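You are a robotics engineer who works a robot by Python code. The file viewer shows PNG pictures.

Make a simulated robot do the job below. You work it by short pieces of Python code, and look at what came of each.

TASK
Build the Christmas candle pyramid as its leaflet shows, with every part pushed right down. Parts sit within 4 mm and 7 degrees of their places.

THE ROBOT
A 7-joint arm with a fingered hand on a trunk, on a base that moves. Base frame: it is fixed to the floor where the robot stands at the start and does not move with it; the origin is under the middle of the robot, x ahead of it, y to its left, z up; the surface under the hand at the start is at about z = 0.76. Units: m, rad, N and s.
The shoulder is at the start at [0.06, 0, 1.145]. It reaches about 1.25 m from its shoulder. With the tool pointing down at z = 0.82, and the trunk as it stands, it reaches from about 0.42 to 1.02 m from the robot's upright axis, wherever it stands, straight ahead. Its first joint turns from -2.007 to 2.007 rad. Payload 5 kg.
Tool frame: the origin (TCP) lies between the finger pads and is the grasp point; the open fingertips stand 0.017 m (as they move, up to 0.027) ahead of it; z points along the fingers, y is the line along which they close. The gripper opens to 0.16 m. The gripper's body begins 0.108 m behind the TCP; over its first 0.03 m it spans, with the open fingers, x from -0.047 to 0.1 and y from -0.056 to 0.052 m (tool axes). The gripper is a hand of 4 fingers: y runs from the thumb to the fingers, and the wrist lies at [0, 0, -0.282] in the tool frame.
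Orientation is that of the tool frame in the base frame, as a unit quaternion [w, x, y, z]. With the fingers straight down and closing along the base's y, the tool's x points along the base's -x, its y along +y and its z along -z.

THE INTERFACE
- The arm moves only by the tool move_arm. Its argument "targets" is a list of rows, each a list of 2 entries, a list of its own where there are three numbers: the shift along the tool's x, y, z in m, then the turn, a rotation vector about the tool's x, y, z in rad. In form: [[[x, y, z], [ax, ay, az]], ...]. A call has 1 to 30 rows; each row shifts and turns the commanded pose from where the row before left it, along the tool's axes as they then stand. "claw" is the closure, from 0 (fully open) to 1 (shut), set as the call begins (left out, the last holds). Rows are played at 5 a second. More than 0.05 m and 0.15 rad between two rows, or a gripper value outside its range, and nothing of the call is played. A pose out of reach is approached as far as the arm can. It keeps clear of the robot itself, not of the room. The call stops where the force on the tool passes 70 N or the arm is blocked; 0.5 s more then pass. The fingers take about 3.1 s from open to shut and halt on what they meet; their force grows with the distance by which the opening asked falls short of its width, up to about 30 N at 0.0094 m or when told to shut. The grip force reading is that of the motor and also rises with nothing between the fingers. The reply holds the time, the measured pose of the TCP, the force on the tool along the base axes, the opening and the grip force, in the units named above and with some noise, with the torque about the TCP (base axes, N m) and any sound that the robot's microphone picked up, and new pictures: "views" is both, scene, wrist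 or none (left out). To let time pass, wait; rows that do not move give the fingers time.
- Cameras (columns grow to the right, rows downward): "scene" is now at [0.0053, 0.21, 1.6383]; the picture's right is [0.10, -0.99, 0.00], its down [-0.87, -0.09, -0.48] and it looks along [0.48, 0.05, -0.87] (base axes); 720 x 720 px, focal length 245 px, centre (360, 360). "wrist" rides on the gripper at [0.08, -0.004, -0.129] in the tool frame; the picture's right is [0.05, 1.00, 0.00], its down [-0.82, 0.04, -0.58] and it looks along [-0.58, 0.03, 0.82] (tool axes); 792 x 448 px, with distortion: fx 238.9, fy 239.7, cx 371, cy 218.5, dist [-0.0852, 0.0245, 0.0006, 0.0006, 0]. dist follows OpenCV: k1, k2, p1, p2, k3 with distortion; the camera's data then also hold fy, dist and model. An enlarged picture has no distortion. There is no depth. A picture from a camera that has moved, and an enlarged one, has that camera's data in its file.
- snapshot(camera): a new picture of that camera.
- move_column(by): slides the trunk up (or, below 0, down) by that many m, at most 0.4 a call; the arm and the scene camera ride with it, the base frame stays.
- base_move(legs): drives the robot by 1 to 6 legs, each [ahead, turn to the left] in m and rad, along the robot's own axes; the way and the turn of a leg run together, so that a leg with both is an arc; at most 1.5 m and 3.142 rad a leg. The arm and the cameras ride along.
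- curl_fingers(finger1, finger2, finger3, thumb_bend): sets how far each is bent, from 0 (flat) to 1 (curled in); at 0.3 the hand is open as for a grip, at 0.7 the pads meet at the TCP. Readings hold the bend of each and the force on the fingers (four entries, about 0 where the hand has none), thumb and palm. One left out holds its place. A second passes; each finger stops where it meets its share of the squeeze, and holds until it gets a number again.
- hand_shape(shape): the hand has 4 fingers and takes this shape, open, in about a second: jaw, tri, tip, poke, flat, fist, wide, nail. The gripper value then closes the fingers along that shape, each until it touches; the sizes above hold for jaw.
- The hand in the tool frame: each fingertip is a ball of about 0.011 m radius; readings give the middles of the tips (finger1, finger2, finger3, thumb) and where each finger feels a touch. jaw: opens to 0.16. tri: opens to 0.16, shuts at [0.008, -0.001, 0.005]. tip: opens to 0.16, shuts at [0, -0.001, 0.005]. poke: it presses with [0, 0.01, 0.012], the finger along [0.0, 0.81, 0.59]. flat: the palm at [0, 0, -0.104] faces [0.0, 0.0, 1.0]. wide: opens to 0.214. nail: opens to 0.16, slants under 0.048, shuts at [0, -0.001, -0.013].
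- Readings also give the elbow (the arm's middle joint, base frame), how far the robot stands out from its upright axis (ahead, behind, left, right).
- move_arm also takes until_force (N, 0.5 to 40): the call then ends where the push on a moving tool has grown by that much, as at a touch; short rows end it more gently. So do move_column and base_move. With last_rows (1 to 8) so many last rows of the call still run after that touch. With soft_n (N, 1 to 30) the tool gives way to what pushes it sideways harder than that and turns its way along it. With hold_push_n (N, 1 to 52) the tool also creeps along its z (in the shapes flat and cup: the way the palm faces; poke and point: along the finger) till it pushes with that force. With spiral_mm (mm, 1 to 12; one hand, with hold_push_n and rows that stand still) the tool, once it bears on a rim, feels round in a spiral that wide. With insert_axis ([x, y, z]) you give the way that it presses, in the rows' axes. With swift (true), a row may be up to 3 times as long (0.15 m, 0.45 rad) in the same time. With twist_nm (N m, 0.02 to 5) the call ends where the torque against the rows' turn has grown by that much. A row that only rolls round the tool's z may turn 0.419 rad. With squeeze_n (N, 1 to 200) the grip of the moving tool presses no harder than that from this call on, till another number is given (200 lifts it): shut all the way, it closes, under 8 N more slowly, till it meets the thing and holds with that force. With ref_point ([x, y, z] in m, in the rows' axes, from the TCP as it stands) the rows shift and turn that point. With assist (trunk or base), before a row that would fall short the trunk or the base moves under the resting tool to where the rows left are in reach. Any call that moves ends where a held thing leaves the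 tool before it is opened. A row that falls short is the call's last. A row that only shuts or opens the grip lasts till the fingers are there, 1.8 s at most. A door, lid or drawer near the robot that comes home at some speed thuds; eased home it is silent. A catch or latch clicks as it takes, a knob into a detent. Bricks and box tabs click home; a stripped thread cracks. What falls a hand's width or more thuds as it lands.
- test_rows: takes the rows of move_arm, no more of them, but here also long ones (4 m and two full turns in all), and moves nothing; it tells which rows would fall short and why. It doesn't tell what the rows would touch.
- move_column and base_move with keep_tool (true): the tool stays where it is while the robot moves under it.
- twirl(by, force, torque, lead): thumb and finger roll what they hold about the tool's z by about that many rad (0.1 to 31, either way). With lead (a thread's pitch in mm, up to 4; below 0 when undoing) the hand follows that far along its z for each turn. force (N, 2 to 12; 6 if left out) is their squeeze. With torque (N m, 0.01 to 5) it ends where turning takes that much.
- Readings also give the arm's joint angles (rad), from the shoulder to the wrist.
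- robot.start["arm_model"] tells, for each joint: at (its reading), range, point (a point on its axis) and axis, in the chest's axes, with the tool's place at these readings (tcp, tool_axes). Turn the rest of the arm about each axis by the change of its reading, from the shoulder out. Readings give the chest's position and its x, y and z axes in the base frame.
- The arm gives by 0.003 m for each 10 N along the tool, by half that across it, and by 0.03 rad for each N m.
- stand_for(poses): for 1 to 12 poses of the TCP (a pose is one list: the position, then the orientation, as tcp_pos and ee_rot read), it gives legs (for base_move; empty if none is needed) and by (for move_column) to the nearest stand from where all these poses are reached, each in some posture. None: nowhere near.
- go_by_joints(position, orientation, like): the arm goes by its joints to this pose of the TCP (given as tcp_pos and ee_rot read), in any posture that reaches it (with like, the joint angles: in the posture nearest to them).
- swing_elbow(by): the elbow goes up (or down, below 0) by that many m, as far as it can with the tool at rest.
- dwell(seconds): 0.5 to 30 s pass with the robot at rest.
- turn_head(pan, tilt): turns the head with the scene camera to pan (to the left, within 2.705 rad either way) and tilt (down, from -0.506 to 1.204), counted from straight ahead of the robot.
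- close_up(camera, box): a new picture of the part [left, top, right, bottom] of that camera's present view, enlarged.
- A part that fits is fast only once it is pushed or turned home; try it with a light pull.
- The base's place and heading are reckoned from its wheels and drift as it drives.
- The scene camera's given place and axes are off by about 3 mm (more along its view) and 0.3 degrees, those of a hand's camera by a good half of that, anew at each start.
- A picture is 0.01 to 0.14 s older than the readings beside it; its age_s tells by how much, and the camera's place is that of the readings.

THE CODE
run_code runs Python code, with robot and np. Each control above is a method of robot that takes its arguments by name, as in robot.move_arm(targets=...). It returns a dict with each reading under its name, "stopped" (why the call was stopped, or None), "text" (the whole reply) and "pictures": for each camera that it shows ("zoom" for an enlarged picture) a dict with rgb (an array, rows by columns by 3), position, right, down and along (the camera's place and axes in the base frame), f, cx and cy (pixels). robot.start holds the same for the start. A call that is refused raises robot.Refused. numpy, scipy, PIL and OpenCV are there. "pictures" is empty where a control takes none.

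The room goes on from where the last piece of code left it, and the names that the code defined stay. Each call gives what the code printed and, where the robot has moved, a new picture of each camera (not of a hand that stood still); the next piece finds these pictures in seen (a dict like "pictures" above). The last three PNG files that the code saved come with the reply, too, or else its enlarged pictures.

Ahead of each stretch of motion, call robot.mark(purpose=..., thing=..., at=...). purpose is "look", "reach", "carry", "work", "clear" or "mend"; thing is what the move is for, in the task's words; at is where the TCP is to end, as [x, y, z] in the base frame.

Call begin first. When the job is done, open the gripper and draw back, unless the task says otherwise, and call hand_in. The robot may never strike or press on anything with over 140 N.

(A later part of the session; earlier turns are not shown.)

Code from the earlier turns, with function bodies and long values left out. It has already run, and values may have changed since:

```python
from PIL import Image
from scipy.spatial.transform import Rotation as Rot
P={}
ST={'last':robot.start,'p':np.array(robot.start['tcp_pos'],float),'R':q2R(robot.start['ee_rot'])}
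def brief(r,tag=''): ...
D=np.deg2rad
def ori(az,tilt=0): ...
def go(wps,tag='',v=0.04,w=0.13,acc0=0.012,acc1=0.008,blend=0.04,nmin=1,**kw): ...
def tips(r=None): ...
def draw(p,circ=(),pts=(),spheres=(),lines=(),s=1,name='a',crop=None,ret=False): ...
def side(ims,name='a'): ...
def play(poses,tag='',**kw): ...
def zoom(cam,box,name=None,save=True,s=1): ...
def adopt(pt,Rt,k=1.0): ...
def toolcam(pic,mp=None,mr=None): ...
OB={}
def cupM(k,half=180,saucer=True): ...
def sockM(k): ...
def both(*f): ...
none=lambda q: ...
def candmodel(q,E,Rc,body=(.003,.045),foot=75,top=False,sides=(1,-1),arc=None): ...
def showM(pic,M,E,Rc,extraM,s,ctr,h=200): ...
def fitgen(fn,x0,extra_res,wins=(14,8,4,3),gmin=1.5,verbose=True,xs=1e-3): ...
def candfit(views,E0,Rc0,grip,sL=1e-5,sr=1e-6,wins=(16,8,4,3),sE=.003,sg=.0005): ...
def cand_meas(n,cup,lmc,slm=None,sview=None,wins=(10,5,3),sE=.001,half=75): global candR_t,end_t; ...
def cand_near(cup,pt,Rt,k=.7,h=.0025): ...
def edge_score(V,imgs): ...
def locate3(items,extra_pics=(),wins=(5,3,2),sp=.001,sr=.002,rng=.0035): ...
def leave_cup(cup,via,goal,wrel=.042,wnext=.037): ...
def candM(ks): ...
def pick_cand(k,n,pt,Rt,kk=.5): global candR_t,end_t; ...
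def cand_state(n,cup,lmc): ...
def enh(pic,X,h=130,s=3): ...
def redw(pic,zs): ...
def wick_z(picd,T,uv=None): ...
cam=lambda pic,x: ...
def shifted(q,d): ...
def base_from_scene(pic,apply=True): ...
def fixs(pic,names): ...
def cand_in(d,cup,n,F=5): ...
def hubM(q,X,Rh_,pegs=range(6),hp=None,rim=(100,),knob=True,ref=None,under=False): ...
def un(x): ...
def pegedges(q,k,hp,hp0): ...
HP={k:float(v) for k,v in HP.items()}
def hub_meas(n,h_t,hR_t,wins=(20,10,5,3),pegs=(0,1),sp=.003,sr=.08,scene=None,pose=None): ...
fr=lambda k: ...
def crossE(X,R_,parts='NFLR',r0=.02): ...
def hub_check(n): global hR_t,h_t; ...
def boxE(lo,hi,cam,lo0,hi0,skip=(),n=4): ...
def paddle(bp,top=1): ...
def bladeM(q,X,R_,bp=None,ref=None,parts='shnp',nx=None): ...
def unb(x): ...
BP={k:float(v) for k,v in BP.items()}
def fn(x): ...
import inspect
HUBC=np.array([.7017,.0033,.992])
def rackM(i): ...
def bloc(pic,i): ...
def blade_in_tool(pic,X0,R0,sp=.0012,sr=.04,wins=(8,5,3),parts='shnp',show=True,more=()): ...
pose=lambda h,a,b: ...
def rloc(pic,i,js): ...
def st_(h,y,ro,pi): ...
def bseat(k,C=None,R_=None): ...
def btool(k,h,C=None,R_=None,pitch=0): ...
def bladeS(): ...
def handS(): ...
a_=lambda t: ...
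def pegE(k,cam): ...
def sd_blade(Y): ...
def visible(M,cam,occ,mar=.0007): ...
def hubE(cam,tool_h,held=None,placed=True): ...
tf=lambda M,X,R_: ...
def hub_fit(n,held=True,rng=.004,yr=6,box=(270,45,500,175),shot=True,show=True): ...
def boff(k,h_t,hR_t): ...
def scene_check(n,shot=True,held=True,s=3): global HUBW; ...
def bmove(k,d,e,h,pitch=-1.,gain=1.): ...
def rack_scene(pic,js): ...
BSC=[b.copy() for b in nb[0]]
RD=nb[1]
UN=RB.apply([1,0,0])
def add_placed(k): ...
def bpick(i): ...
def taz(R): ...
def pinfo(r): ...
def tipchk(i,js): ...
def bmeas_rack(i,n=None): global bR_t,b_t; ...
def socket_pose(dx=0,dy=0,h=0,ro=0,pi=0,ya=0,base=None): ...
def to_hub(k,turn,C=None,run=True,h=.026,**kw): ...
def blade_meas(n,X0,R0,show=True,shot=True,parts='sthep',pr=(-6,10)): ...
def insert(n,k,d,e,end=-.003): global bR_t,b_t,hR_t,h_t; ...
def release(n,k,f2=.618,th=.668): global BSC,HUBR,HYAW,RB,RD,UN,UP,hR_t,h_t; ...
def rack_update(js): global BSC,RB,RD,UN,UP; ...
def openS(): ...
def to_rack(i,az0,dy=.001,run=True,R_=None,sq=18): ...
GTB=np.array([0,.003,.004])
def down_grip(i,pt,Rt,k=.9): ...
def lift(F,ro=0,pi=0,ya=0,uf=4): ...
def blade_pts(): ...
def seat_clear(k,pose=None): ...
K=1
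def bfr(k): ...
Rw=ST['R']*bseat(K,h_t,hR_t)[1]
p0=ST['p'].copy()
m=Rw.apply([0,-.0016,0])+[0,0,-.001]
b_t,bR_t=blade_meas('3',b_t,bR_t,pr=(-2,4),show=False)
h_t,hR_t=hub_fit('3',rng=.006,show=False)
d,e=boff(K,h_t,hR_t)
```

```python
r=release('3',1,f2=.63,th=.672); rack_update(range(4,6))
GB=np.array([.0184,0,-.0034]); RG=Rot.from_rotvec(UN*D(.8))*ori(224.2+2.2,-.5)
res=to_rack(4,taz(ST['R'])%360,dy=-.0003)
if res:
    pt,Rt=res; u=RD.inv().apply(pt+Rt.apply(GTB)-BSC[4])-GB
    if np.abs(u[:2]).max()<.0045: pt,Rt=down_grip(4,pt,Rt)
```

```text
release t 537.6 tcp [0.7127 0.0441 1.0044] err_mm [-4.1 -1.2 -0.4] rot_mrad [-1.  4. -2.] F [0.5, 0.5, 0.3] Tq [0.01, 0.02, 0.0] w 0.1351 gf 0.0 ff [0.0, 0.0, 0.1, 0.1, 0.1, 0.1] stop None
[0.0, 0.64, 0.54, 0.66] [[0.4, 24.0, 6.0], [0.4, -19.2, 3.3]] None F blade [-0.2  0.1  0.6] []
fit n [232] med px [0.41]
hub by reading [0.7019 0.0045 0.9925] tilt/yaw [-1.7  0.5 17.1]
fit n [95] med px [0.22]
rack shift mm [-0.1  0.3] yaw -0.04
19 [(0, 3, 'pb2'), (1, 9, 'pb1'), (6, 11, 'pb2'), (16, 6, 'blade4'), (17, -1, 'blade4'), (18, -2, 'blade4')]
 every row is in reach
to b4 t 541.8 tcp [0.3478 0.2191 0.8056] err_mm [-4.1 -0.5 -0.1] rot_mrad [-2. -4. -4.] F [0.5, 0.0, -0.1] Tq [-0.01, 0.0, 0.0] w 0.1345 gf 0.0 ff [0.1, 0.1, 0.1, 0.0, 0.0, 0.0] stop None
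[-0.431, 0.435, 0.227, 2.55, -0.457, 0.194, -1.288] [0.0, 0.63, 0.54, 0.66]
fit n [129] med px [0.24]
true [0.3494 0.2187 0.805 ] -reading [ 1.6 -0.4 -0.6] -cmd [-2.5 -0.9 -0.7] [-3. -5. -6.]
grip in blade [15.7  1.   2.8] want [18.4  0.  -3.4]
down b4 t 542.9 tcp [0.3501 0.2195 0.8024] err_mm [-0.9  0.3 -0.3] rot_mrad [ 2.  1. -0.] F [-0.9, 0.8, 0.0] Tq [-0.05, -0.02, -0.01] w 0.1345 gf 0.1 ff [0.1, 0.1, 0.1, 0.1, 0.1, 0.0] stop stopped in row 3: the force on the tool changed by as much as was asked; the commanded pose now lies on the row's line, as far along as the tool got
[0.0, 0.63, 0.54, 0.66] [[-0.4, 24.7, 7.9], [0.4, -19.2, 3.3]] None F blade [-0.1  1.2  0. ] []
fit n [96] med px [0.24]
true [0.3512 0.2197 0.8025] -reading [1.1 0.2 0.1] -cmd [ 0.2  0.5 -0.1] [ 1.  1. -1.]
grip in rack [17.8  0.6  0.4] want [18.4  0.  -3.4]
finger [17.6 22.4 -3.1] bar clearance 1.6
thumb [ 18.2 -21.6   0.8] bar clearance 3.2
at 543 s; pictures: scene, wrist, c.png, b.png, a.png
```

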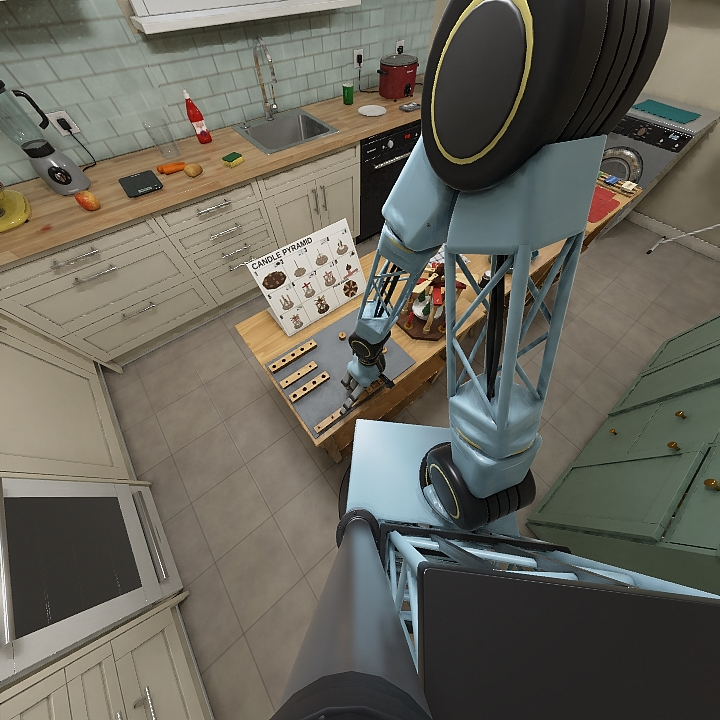

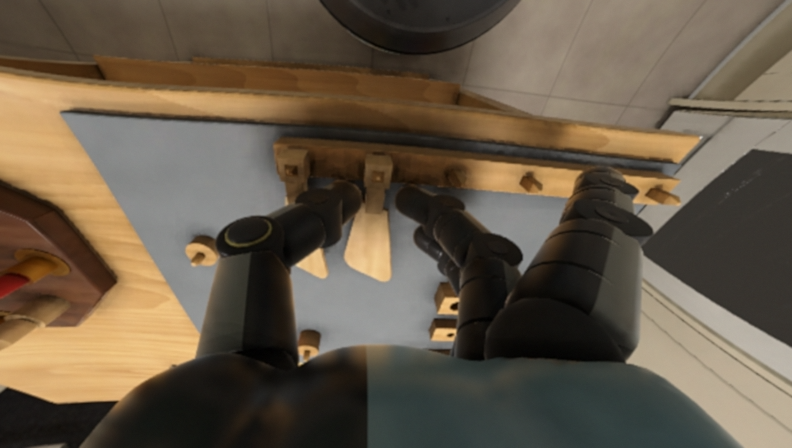

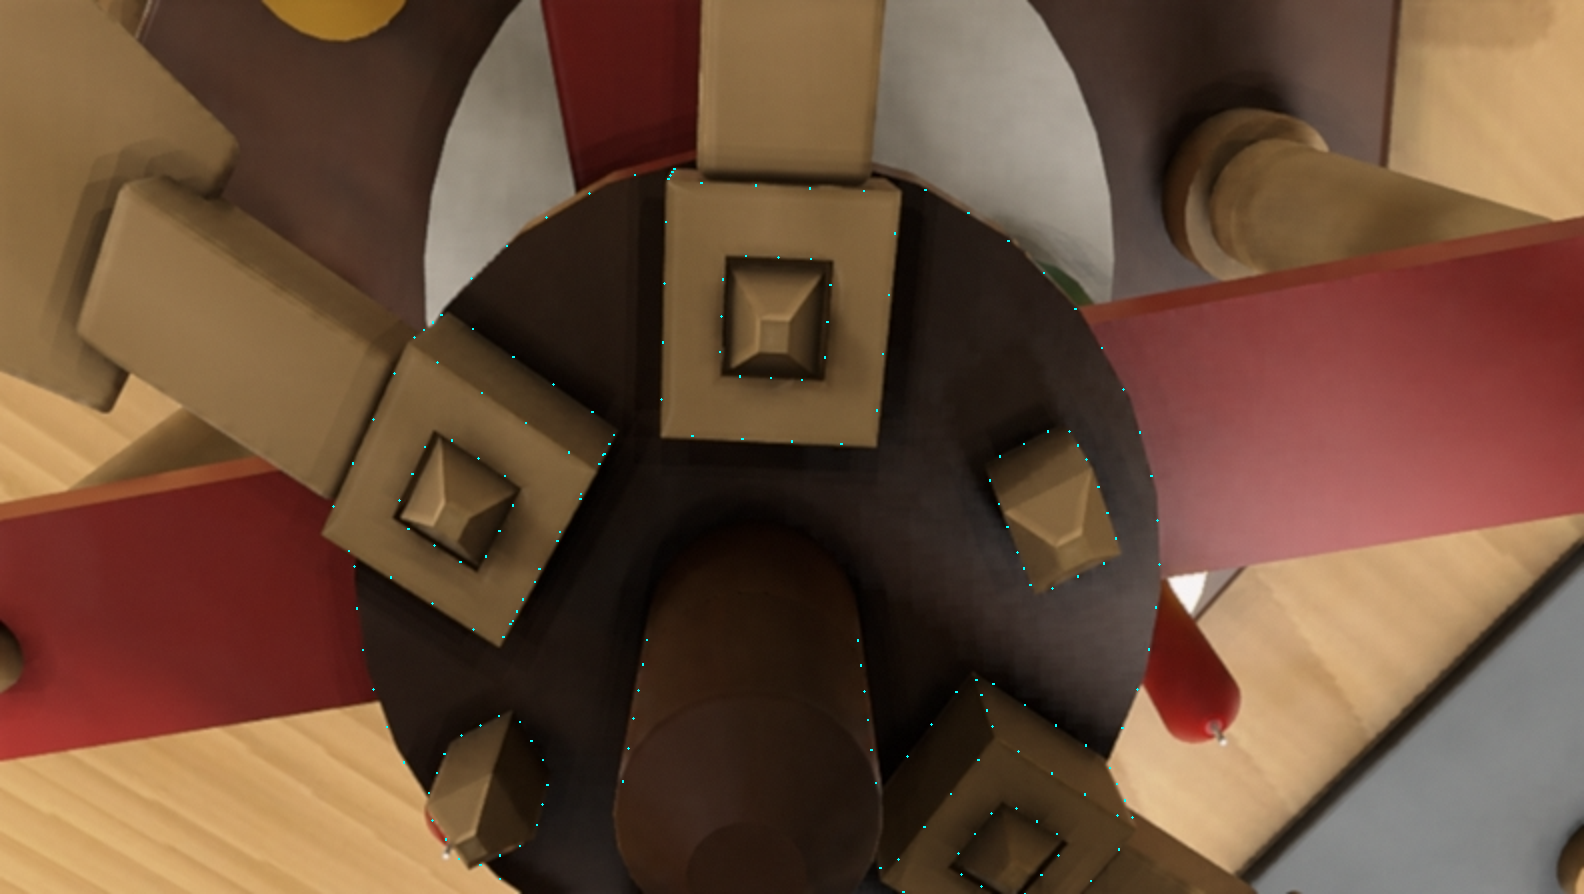

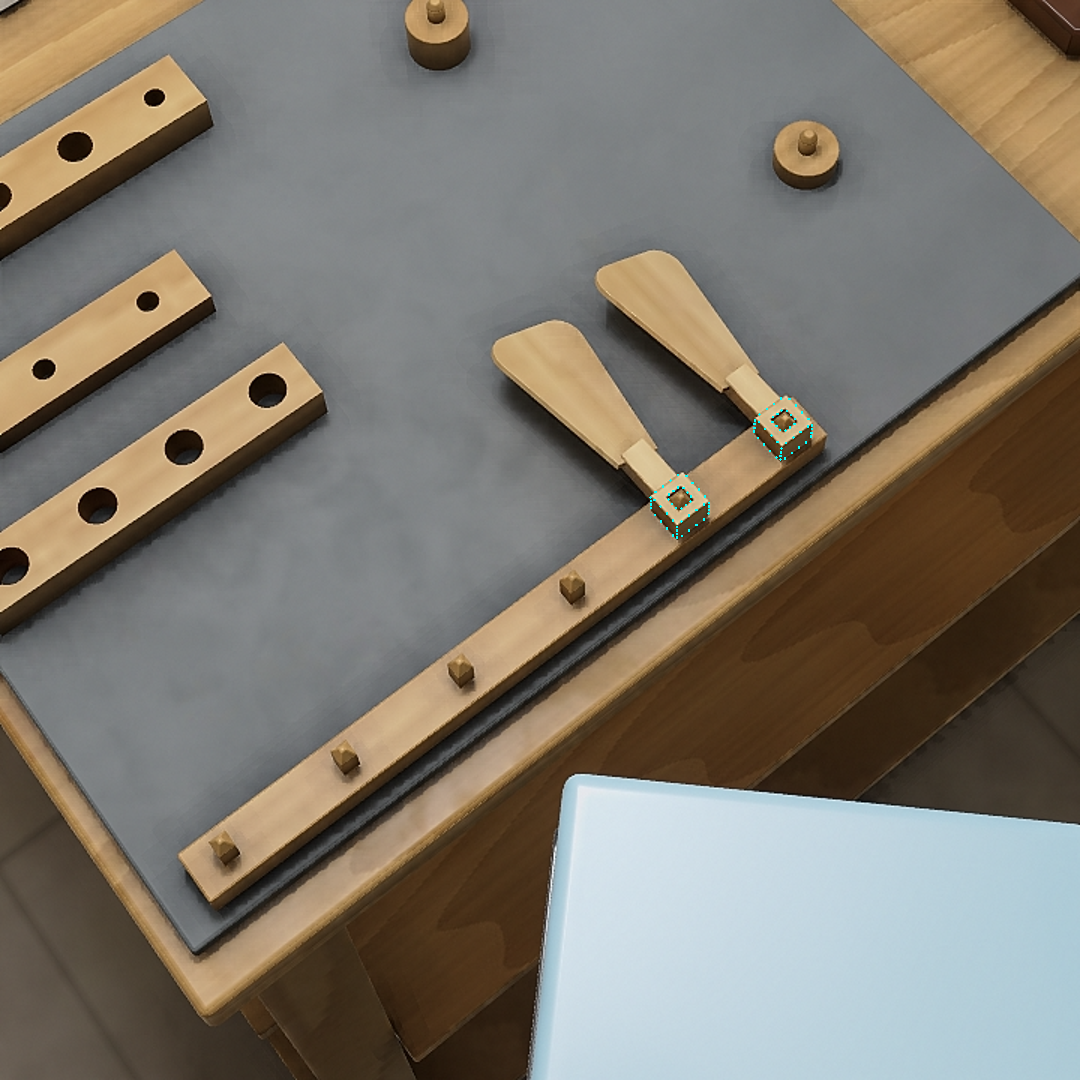

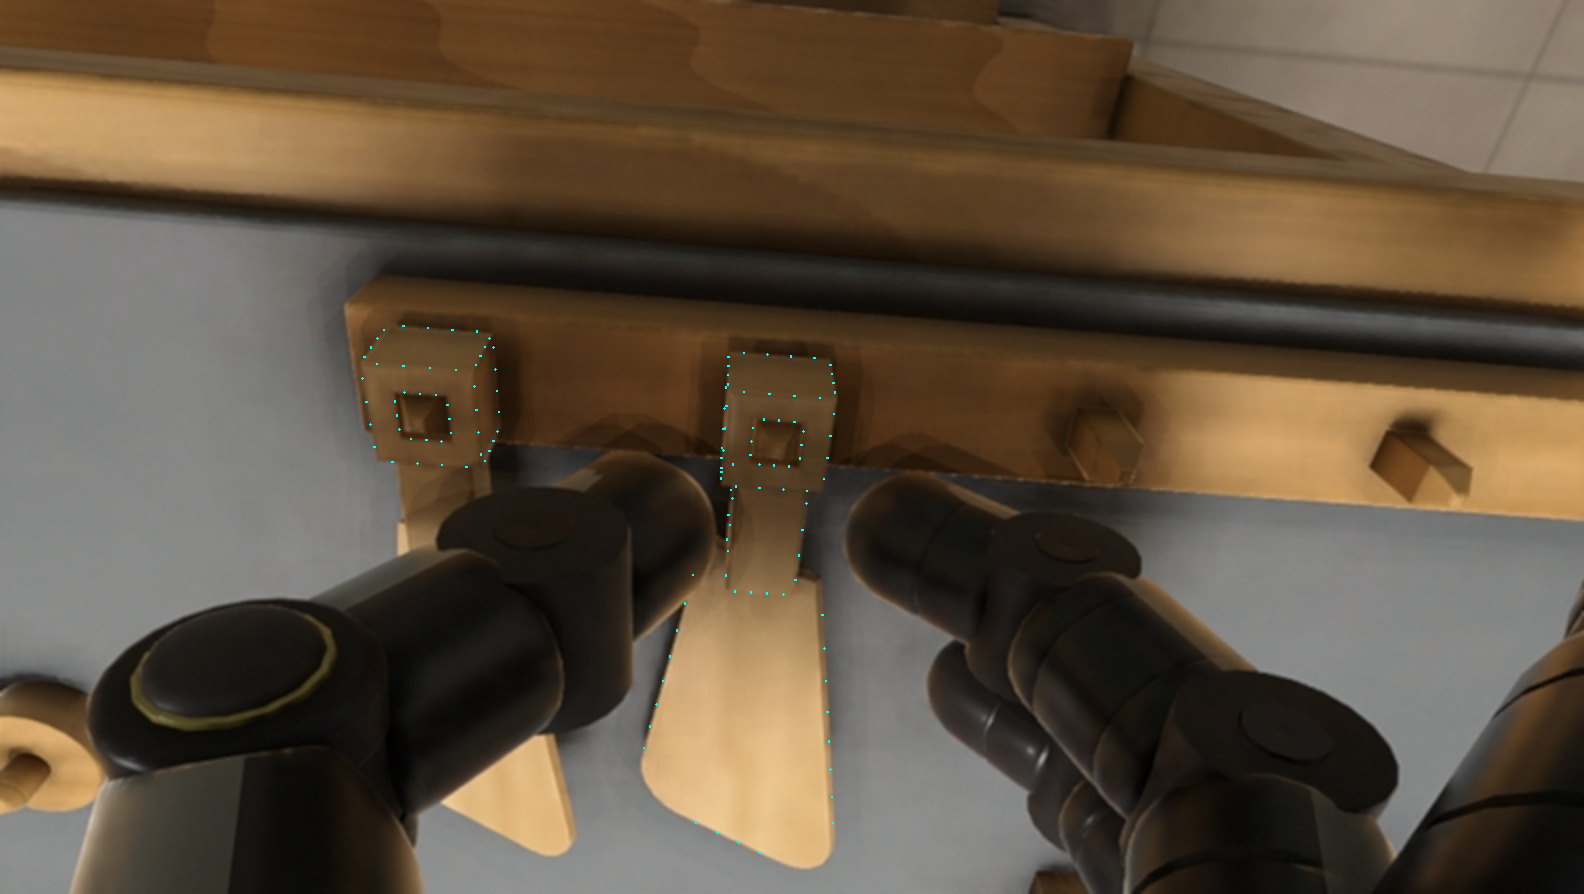

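```python
zoom('wrist',[340,150,472,225],'wf4',save=False)
q=toolcam('wf4'); f2,th=tips()
side([draw(q,spheres=[(np.array([0,.0247,.0079]),.0095)],pts=[[0,.0247,.0059]],ret=True,s=1.2),Image.fromarray(P['wb4']['rgb']).crop((380,200,700,400)).resize((480,300)),Image.fromarray(P['wb4o']['rgb']).crop((380,200,700,400)).resize((480,300))])
print(ST['last']['text'])
```

```text
time: 542.9
tcp_pos: [0.3501, 0.2195, 0.8024]
ee_rot: [-0.006, -0.393, 0.92, 0.005]
force: [-0.9, 0.8, 0.0]
wrist_torque: [-0.05, -0.02, -0.01]
width: 0.1345
grasp_force: 0.1
shape: fingers
bend: [0.0, 0.63, 0.54, 0.66]
finger forces: [0.1, 0.1, 0.1, 0.1, 0.1, 0.0]
fingertips: [[0.03, 0.1261, -0.0158], [-0.0004, 0.0247, 0.0079], [-0.0301, 0.0431, 0.0058], [0.0004, -0.0192, 0.0033]]
joint angles: [-0.426, 0.443, 0.23, 2.545, -0.459, 0.194, -1.293]
elbow: [0.2823, 0.1137, 1.5304]
joints allow a turn about the tool's z of: [5.934, -2.443]
trunk travel left (down, up): [-0.452, 0.538]
robot x, y, heading: [0.0049, 0.0022, 0.001]
stands out: [0.416, 0.31, 0.35, 0.35]
chest position: [0.0003, -0.0005, 1.0962]
chest axes: [[1.0, 0.0, -0.0003], [0.0, 1.0, 0.0001], [0.0003, -0.0001, 1.0]]
head pan, tilt: [0.101, 1.065]
stopped in row 3: the force on the tool changed by as much as was asked; the commanded pose now lies on the row's line, as far along as the tool got
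at 543 s; pictures: a.png
```

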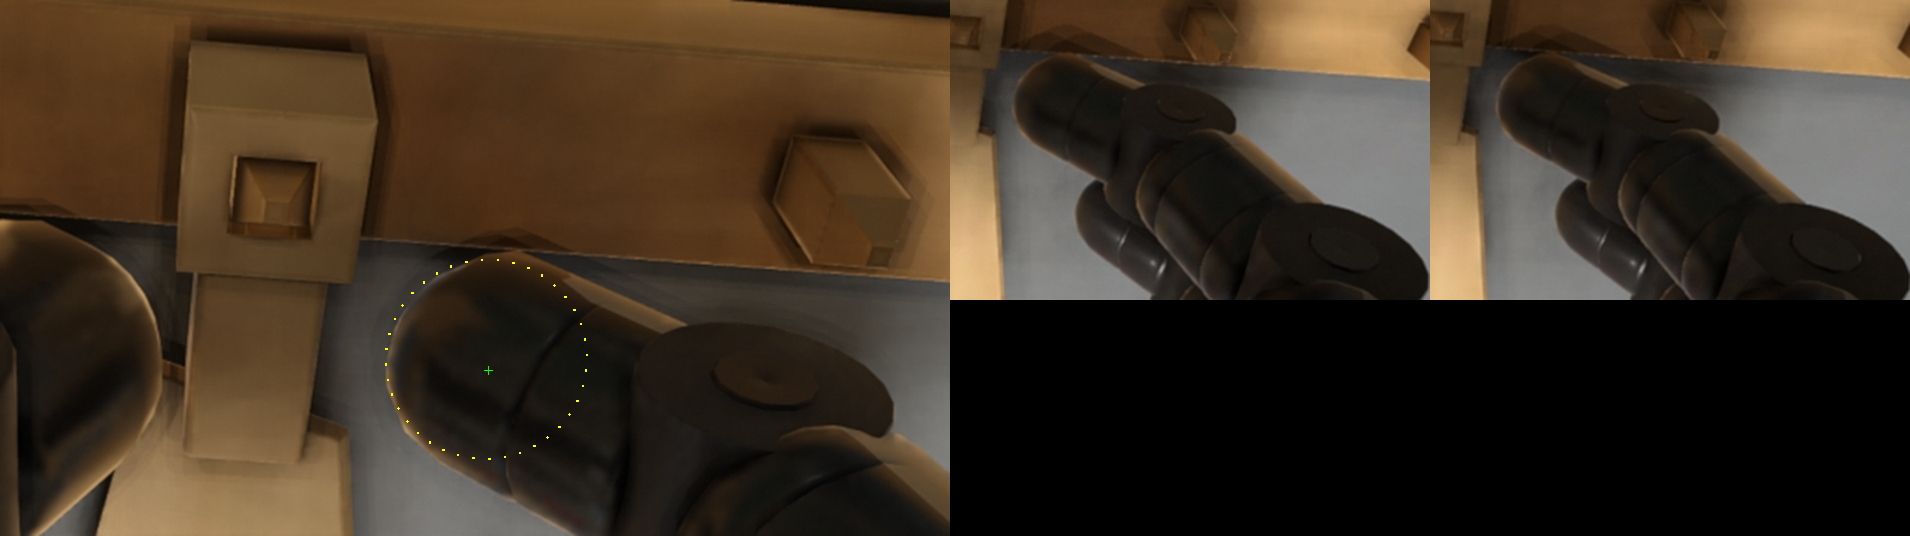

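```python
RG=Rot.from_rotvec(UN*D(2.0))*ori(224.2+2.0,-.5); GB=np.array([.0185,0,-.0031])
adopt(pt,Rt,.9); r=go([(bpick(4),RG)],'down b4',nmin=3,until_force=4); pinfo(r); pt,Rt=tipchk(4,(4,5))
```

```text
down b4 t 544.0 tcp [0.3514 0.2205 0.8003] err_mm [-0.6  0.9  1.4] rot_mrad [1. 4. 6.] F [-0.6, -0.1, -1.4] Tq [-0.05, -0.01, 0.01] w 0.1345 gf 0.0 ff [0.1, 0.1, 0.1, 0.1, 0.0, 0.0] stop None
[0.0, 0.63, 0.54, 0.66] [[0.2, 24.0, 6.9], [0.4, -19.2, 3.3]] None F blade [-0.5  0.3 -1.4] []
fit n [93] med px [0.14]
true [0.3529 0.2203 0.7992] -reading [ 1.5 -0.2 -1.1] -cmd [0.9 0.7 0.3] [1. 5. 3.]
grip in rack [19.6 -0.1 -2.7] want [18.5  0.  -3.1]
finger [18.7 20.9 -4.7] bar clearance 1.1
thumb [ 20.1 -22.4  -3. ] bar clearance 1.4
at 544 s; pictures: scene, wrist, 1120_zoom.png
```

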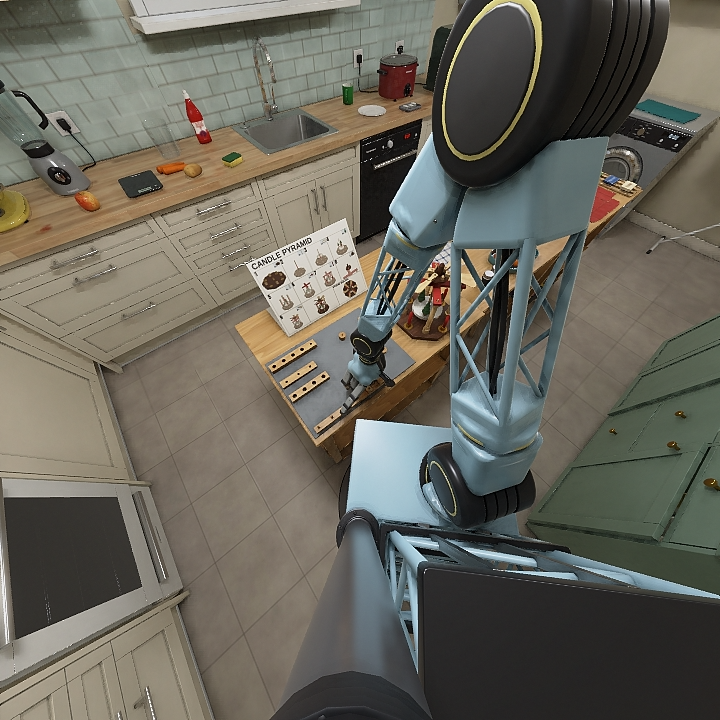

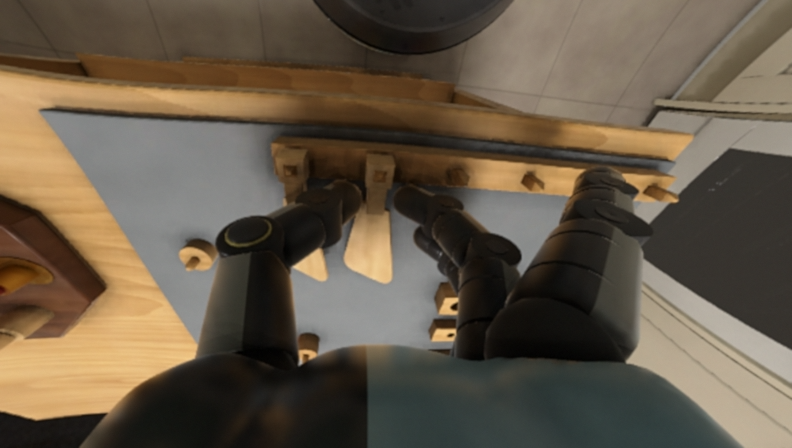

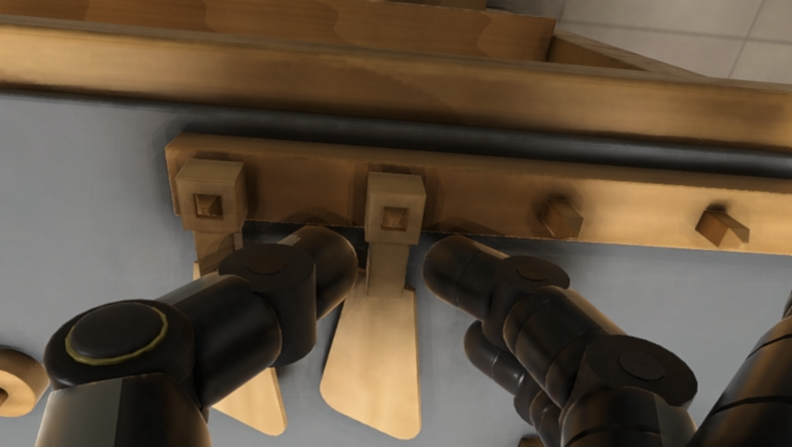

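```python
p0=ST['p'].copy(); m=-UN*.0014+[0,0,-.0001]; r=play([(p0+m*.6,ST['R']),(p0+m,ST['R'])],'trim'); pinfo(r); pt,Rt=tipchk(4,(4,5))
if r['finger forces'][1]<.4 and RD.inv().apply(pt+Rt.apply(GTB)-BSC[4])[0]<.019:
    r=robot.curl_fingers(finger2=.77,thumb_bend=.694); brief(r,'pinch b4'); pinfo(r)
    bmeas_rack(4)
```

```text
trim t 544.6 tcp [0.3493 0.2201 0.7999] err_mm [-1.7  1.5  1.1] rot_mrad [2. 7. 2.] F [-0.6, 0.0, 0.0] Tq [0.0, 0.0, -0.01] w 0.1345 gf 0.1 ff [0.0, 0.0, 0.1, 0.0, 0.0, 0.0] stop None
[0.0, 0.63, 0.54, 0.66] [[0.2, 24.0, 6.9], [0.4, -19.2, 3.3]] None F blade [-0.4  0.4 -0. ] []
fit n [95] med px [0.3]
true [0.3525 0.2196 0.7992] -reading [ 3.2 -0.5 -0.7] -cmd [1.5 1.  0.4] [2. 6. 2.]
grip in rack [18.8 -0.3 -2.8] want [18.5  0.  -3.1]
finger [17.9 20.8 -4.8] bar clearance 0.5
thumb [ 19.3 -22.5  -3.1] bar clearance 0.8
pinch b4 t 545.7 tcp [0.3491 0.2201 0.7999] err_mm [-1.9  1.5  1.1] rot_mrad [2. 7. 2.] F [-1.1, -0.1, 0.3] Tq [0.01, 0.02, -0.02] w 0.1302 gf 6.3 ff [0.1, 6.3, 0.1, 0.0, 5.7, 0.0] stop None
[0.0, 0.68, 0.54, 0.69] [[0.8, 15.6, 4.3], [-0.4, -14.7, 3.6]]  [-, [-0.0014, 0.0093, 0.0049], -, [-0.0021, -0.0065, 0.0067]] F blade [-0.1  0.7  0. ] []
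fit n [86, 71] med px [0.33, 0.39]
blade in tool [18.2  3.5  0.1] roll,pitch,yaw [ 0.5  0.9 -3.1]
 finger in blade [16.7 13.1 -4.1] thumb [ 19.7 -17.   -3.1] touch [None, array([19.3,  7. , -4.6]), None, array([21. , -8.8, -6.2])]
blade world roll,pitch,yaw [ 2.8  1.7 -1.3]
at 546 s; pictures: scene, wrist, a.png
```

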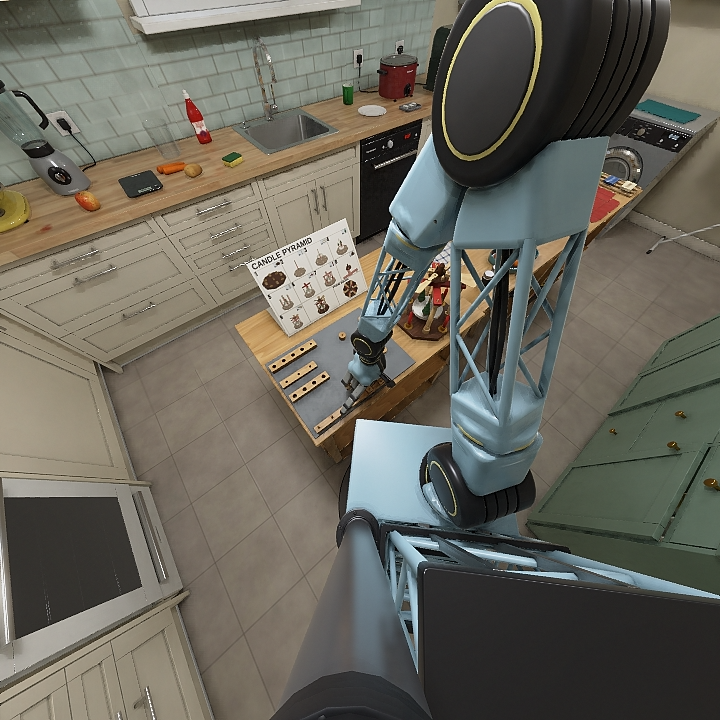

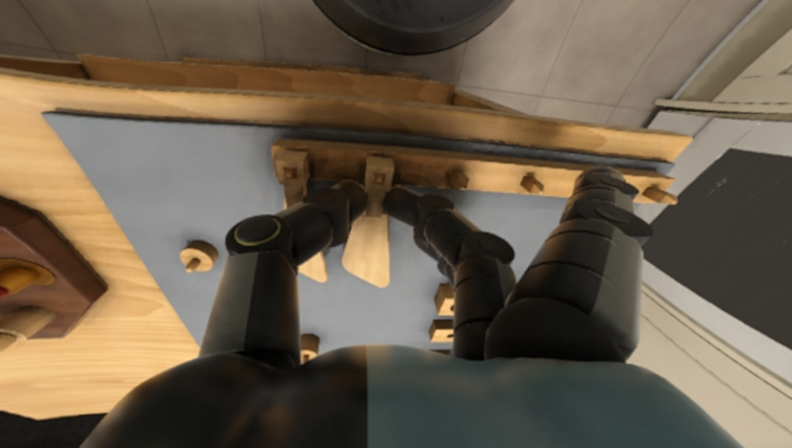

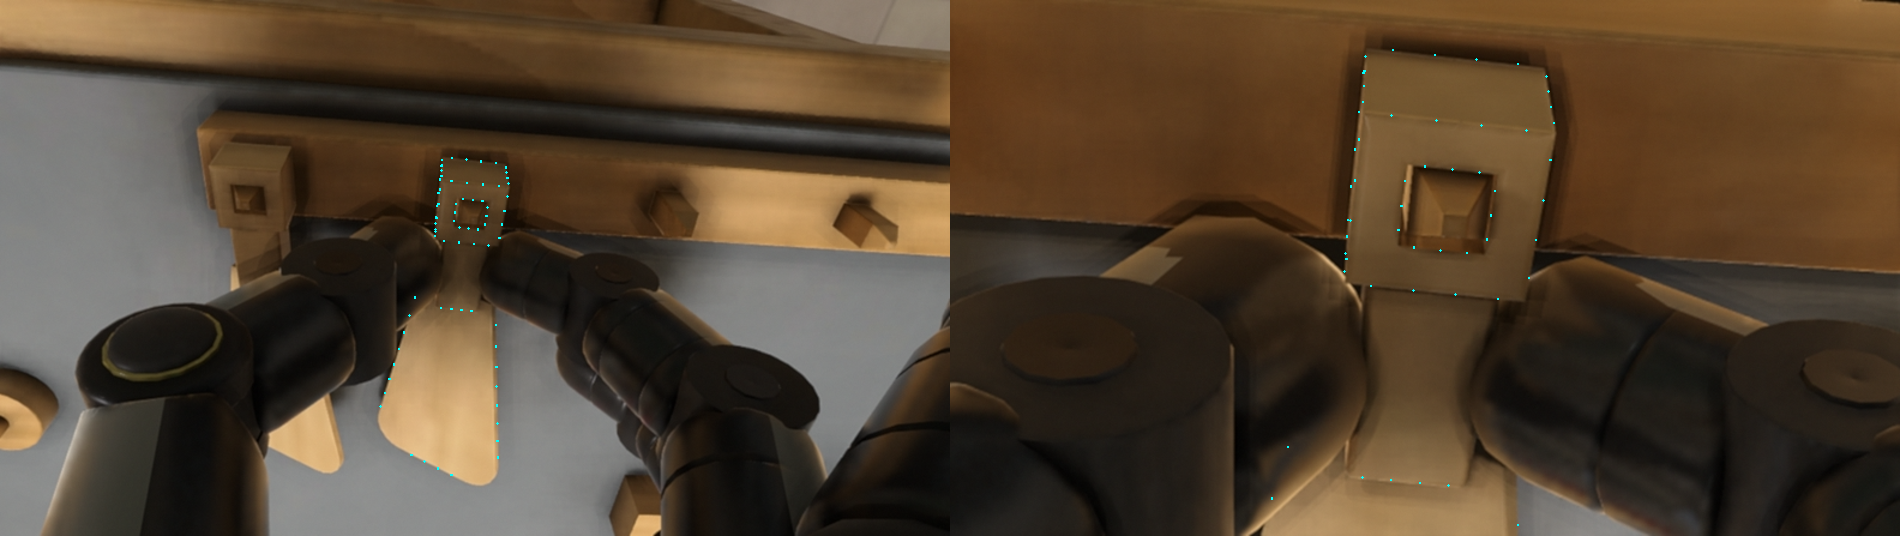

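```python
K=3; robot.mark(purpose='carry',thing='blade',at=btool(K,0)[0].round(4).tolist())
r=lift(np.array([0,.5,0]),ro=-3.0,pi=-.6,ya=.6,uf=4.5)
b_t,bR_t=blade_meas('4',b_t,bR_t,pr=(-4,6)); OB.pop('blade4',None)
if not r['stopped']: to_hub(K,-207,HUBC+[0,.001,0],run=False); seat_clear(K)
```

```text
lift t 547.7 tcp [0.351  0.2201 0.8234] err_mm [ 0.7  0.9 -0.7] rot_mrad [6. 7. 4.] F [-0.3, -1.2, -0.1] Tq [-0.03, 0.02, -0.01] w 0.1302 gf 6.6 ff [0.0, 6.4, 0.1, 0.0, 6.2, 0.1] stop None
[0.0, 0.68, 0.54, 0.69] [[0.8, 15.6, 4.3], [-0.4, -14.7, 3.6]]  [-, [-0.0009, 0.0091, 0.0037], -, [-0.0015, -0.0055, 0.0055]] F blade [-1.1 -0.7 -0.1] []
fit n [87, 71] med px [0.33, 0.3]
blade in tool [18.2  3.4 -0.3] roll,pitch,yaw [ 1.2  0.9 -2.6]
 finger in blade [16.8 13.  -4.6] thumb [ 19.5 -17.2  -3.2] touch [None, array([18.8,  6.6, -3.8]), None, array([20.2, -8. , -5.3])]
24 0.2 [(20, 12, 'phub'), (21, 7, 'phub'), (22, 7, 'phub'), (23, 3, 'phub')]
 every row is in reach
clearance to placed blades {('shut', 2): (8.1, [0.0, -25.0, -10.0]), ('shut', 4): (9.5, [0.0, 26.0, -7.0]), ('open', 2): (6.1, [0.0, -25.0, -5.0]), ('open', 4): (4.9, [0.0, 37.0, -7.0])}
at 548 s; pictures: scene, wrist, a.png
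```

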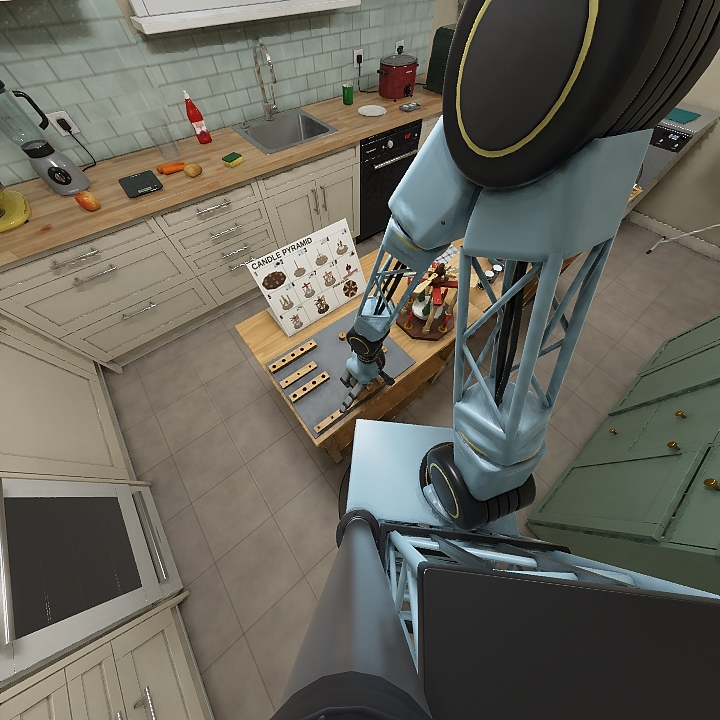

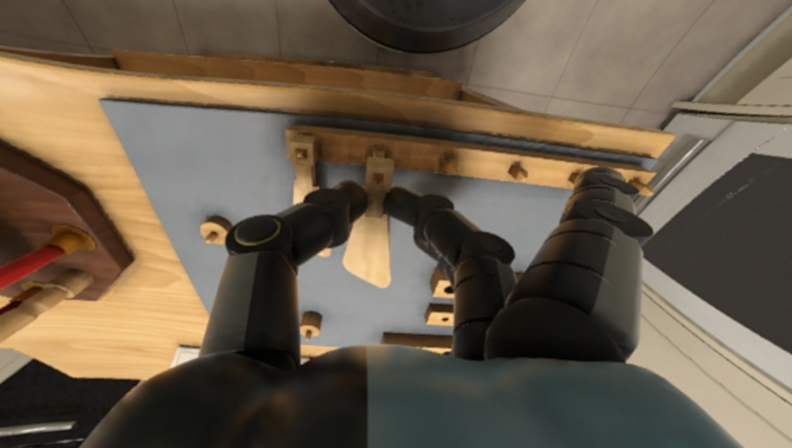

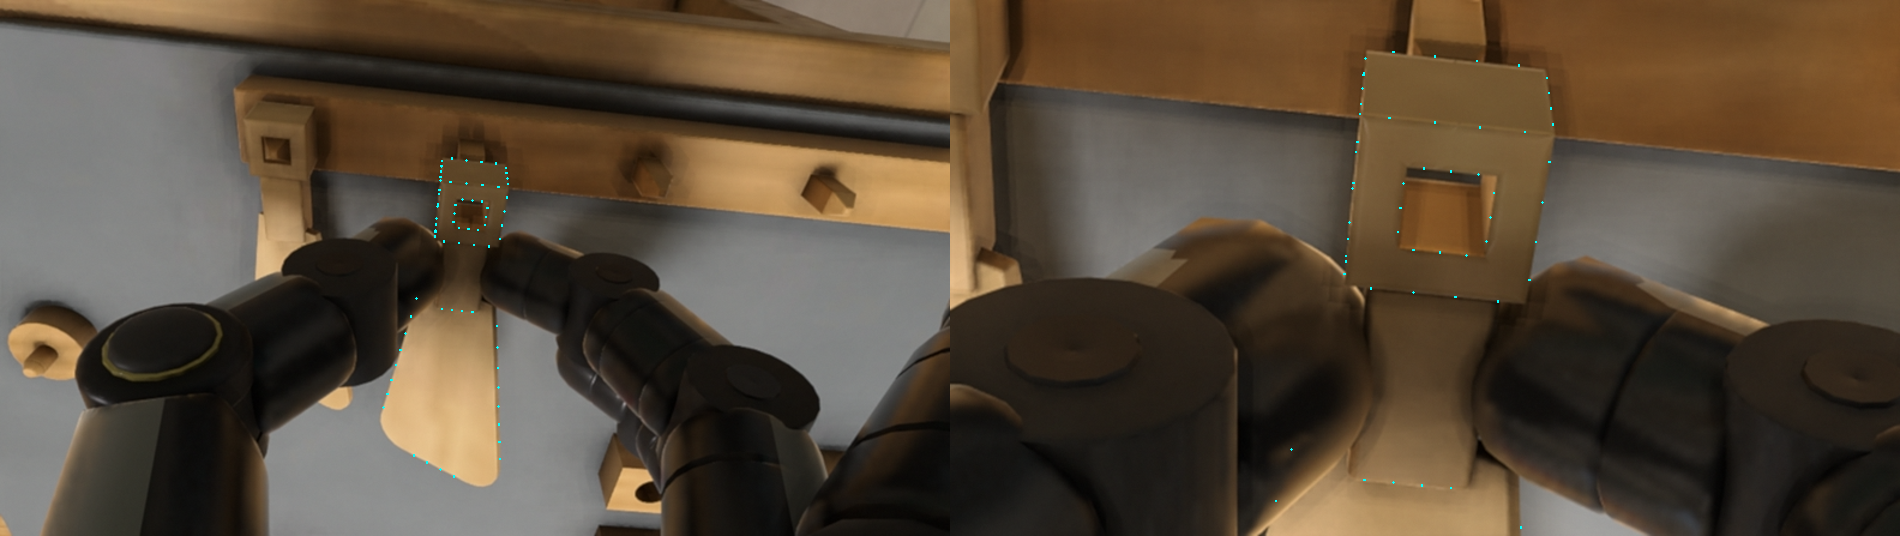

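```python
src=inspect.getsource(to_hub).replace("w=.22 if big else .145","w=kw.get('w',.22) if big else .145"); exec(src)
r=to_hub(K,-207,HUBC+[0,.001,0],w=.175)
if r:
    b_t,bR_t=blade_meas('4',b_t,bR_t); h_t,hR_t=hub_fit('4',rng=.006); d,e=boff(K,h_t,hR_t); scene_check('4',s=2.5)
```

```text
28 0.2 [(24, 12, 'phub'), (25, 7, 'phub'), (26, 7, 'phub'), (27, 3, 'phub')]
 every row is in reach
carry t 553.7 tcp [ 0.6598 -0.0049  1.0317] err_mm [ 2.2  1.8 -0.7] rot_mrad [ 5.  8. 13.] F [0.7, 0.0, 0.2] Tq [-0.04, 0.01, 0.0] w 0.1302 gf 6.3 ff [0.1, 6.3, 0.0, 0.0, 6.0, 0.1] stop None
[-0.12, 0.363, -0.166, 1.843, 0.087, 0.988, 1.126]
[0.0, 0.68, 0.54, 0.69] [[0.8, 15.6, 4.3], [-0.4, -14.7, 3.6]]  [-, [-0.0012, 0.0093, 0.0042], -, [-0.0009, -0.0048, 0.0053]] F blade [ 0.5 -0.5  0.2] []
fit n [84, 71] med px [0.3, 0.3]
blade in tool [18.2  3.4 -0.3] roll,pitch,yaw [ 1.2  1.  -2.6]
 finger in blade [16.8 13.  -4.6] thumb [ 19.6 -17.2  -3.2] touch [None, array([19.2,  6.8, -4.3]), None, array([19.6, -7.3, -5.1])]
fit n [298] med px [0.48]
hub by reading [0.7021 0.0039 0.9924] tilt/yaw [-1.6  0.2 17.2]
socket bottom from seat (radial,tang,up) [-3.8 -2.8 23.9] roll,pitch,yaw [-2.  -0.8  0.5]
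fit n [119] med px [0.49]
scene shift px [-1.8 -1.2]
fit n [22] med px [0.26]
socket off by px [-0.3  2.6] mm/px 0.61
at 554 s; pictures: scene, wrist, a.png, c.png, d.png
```

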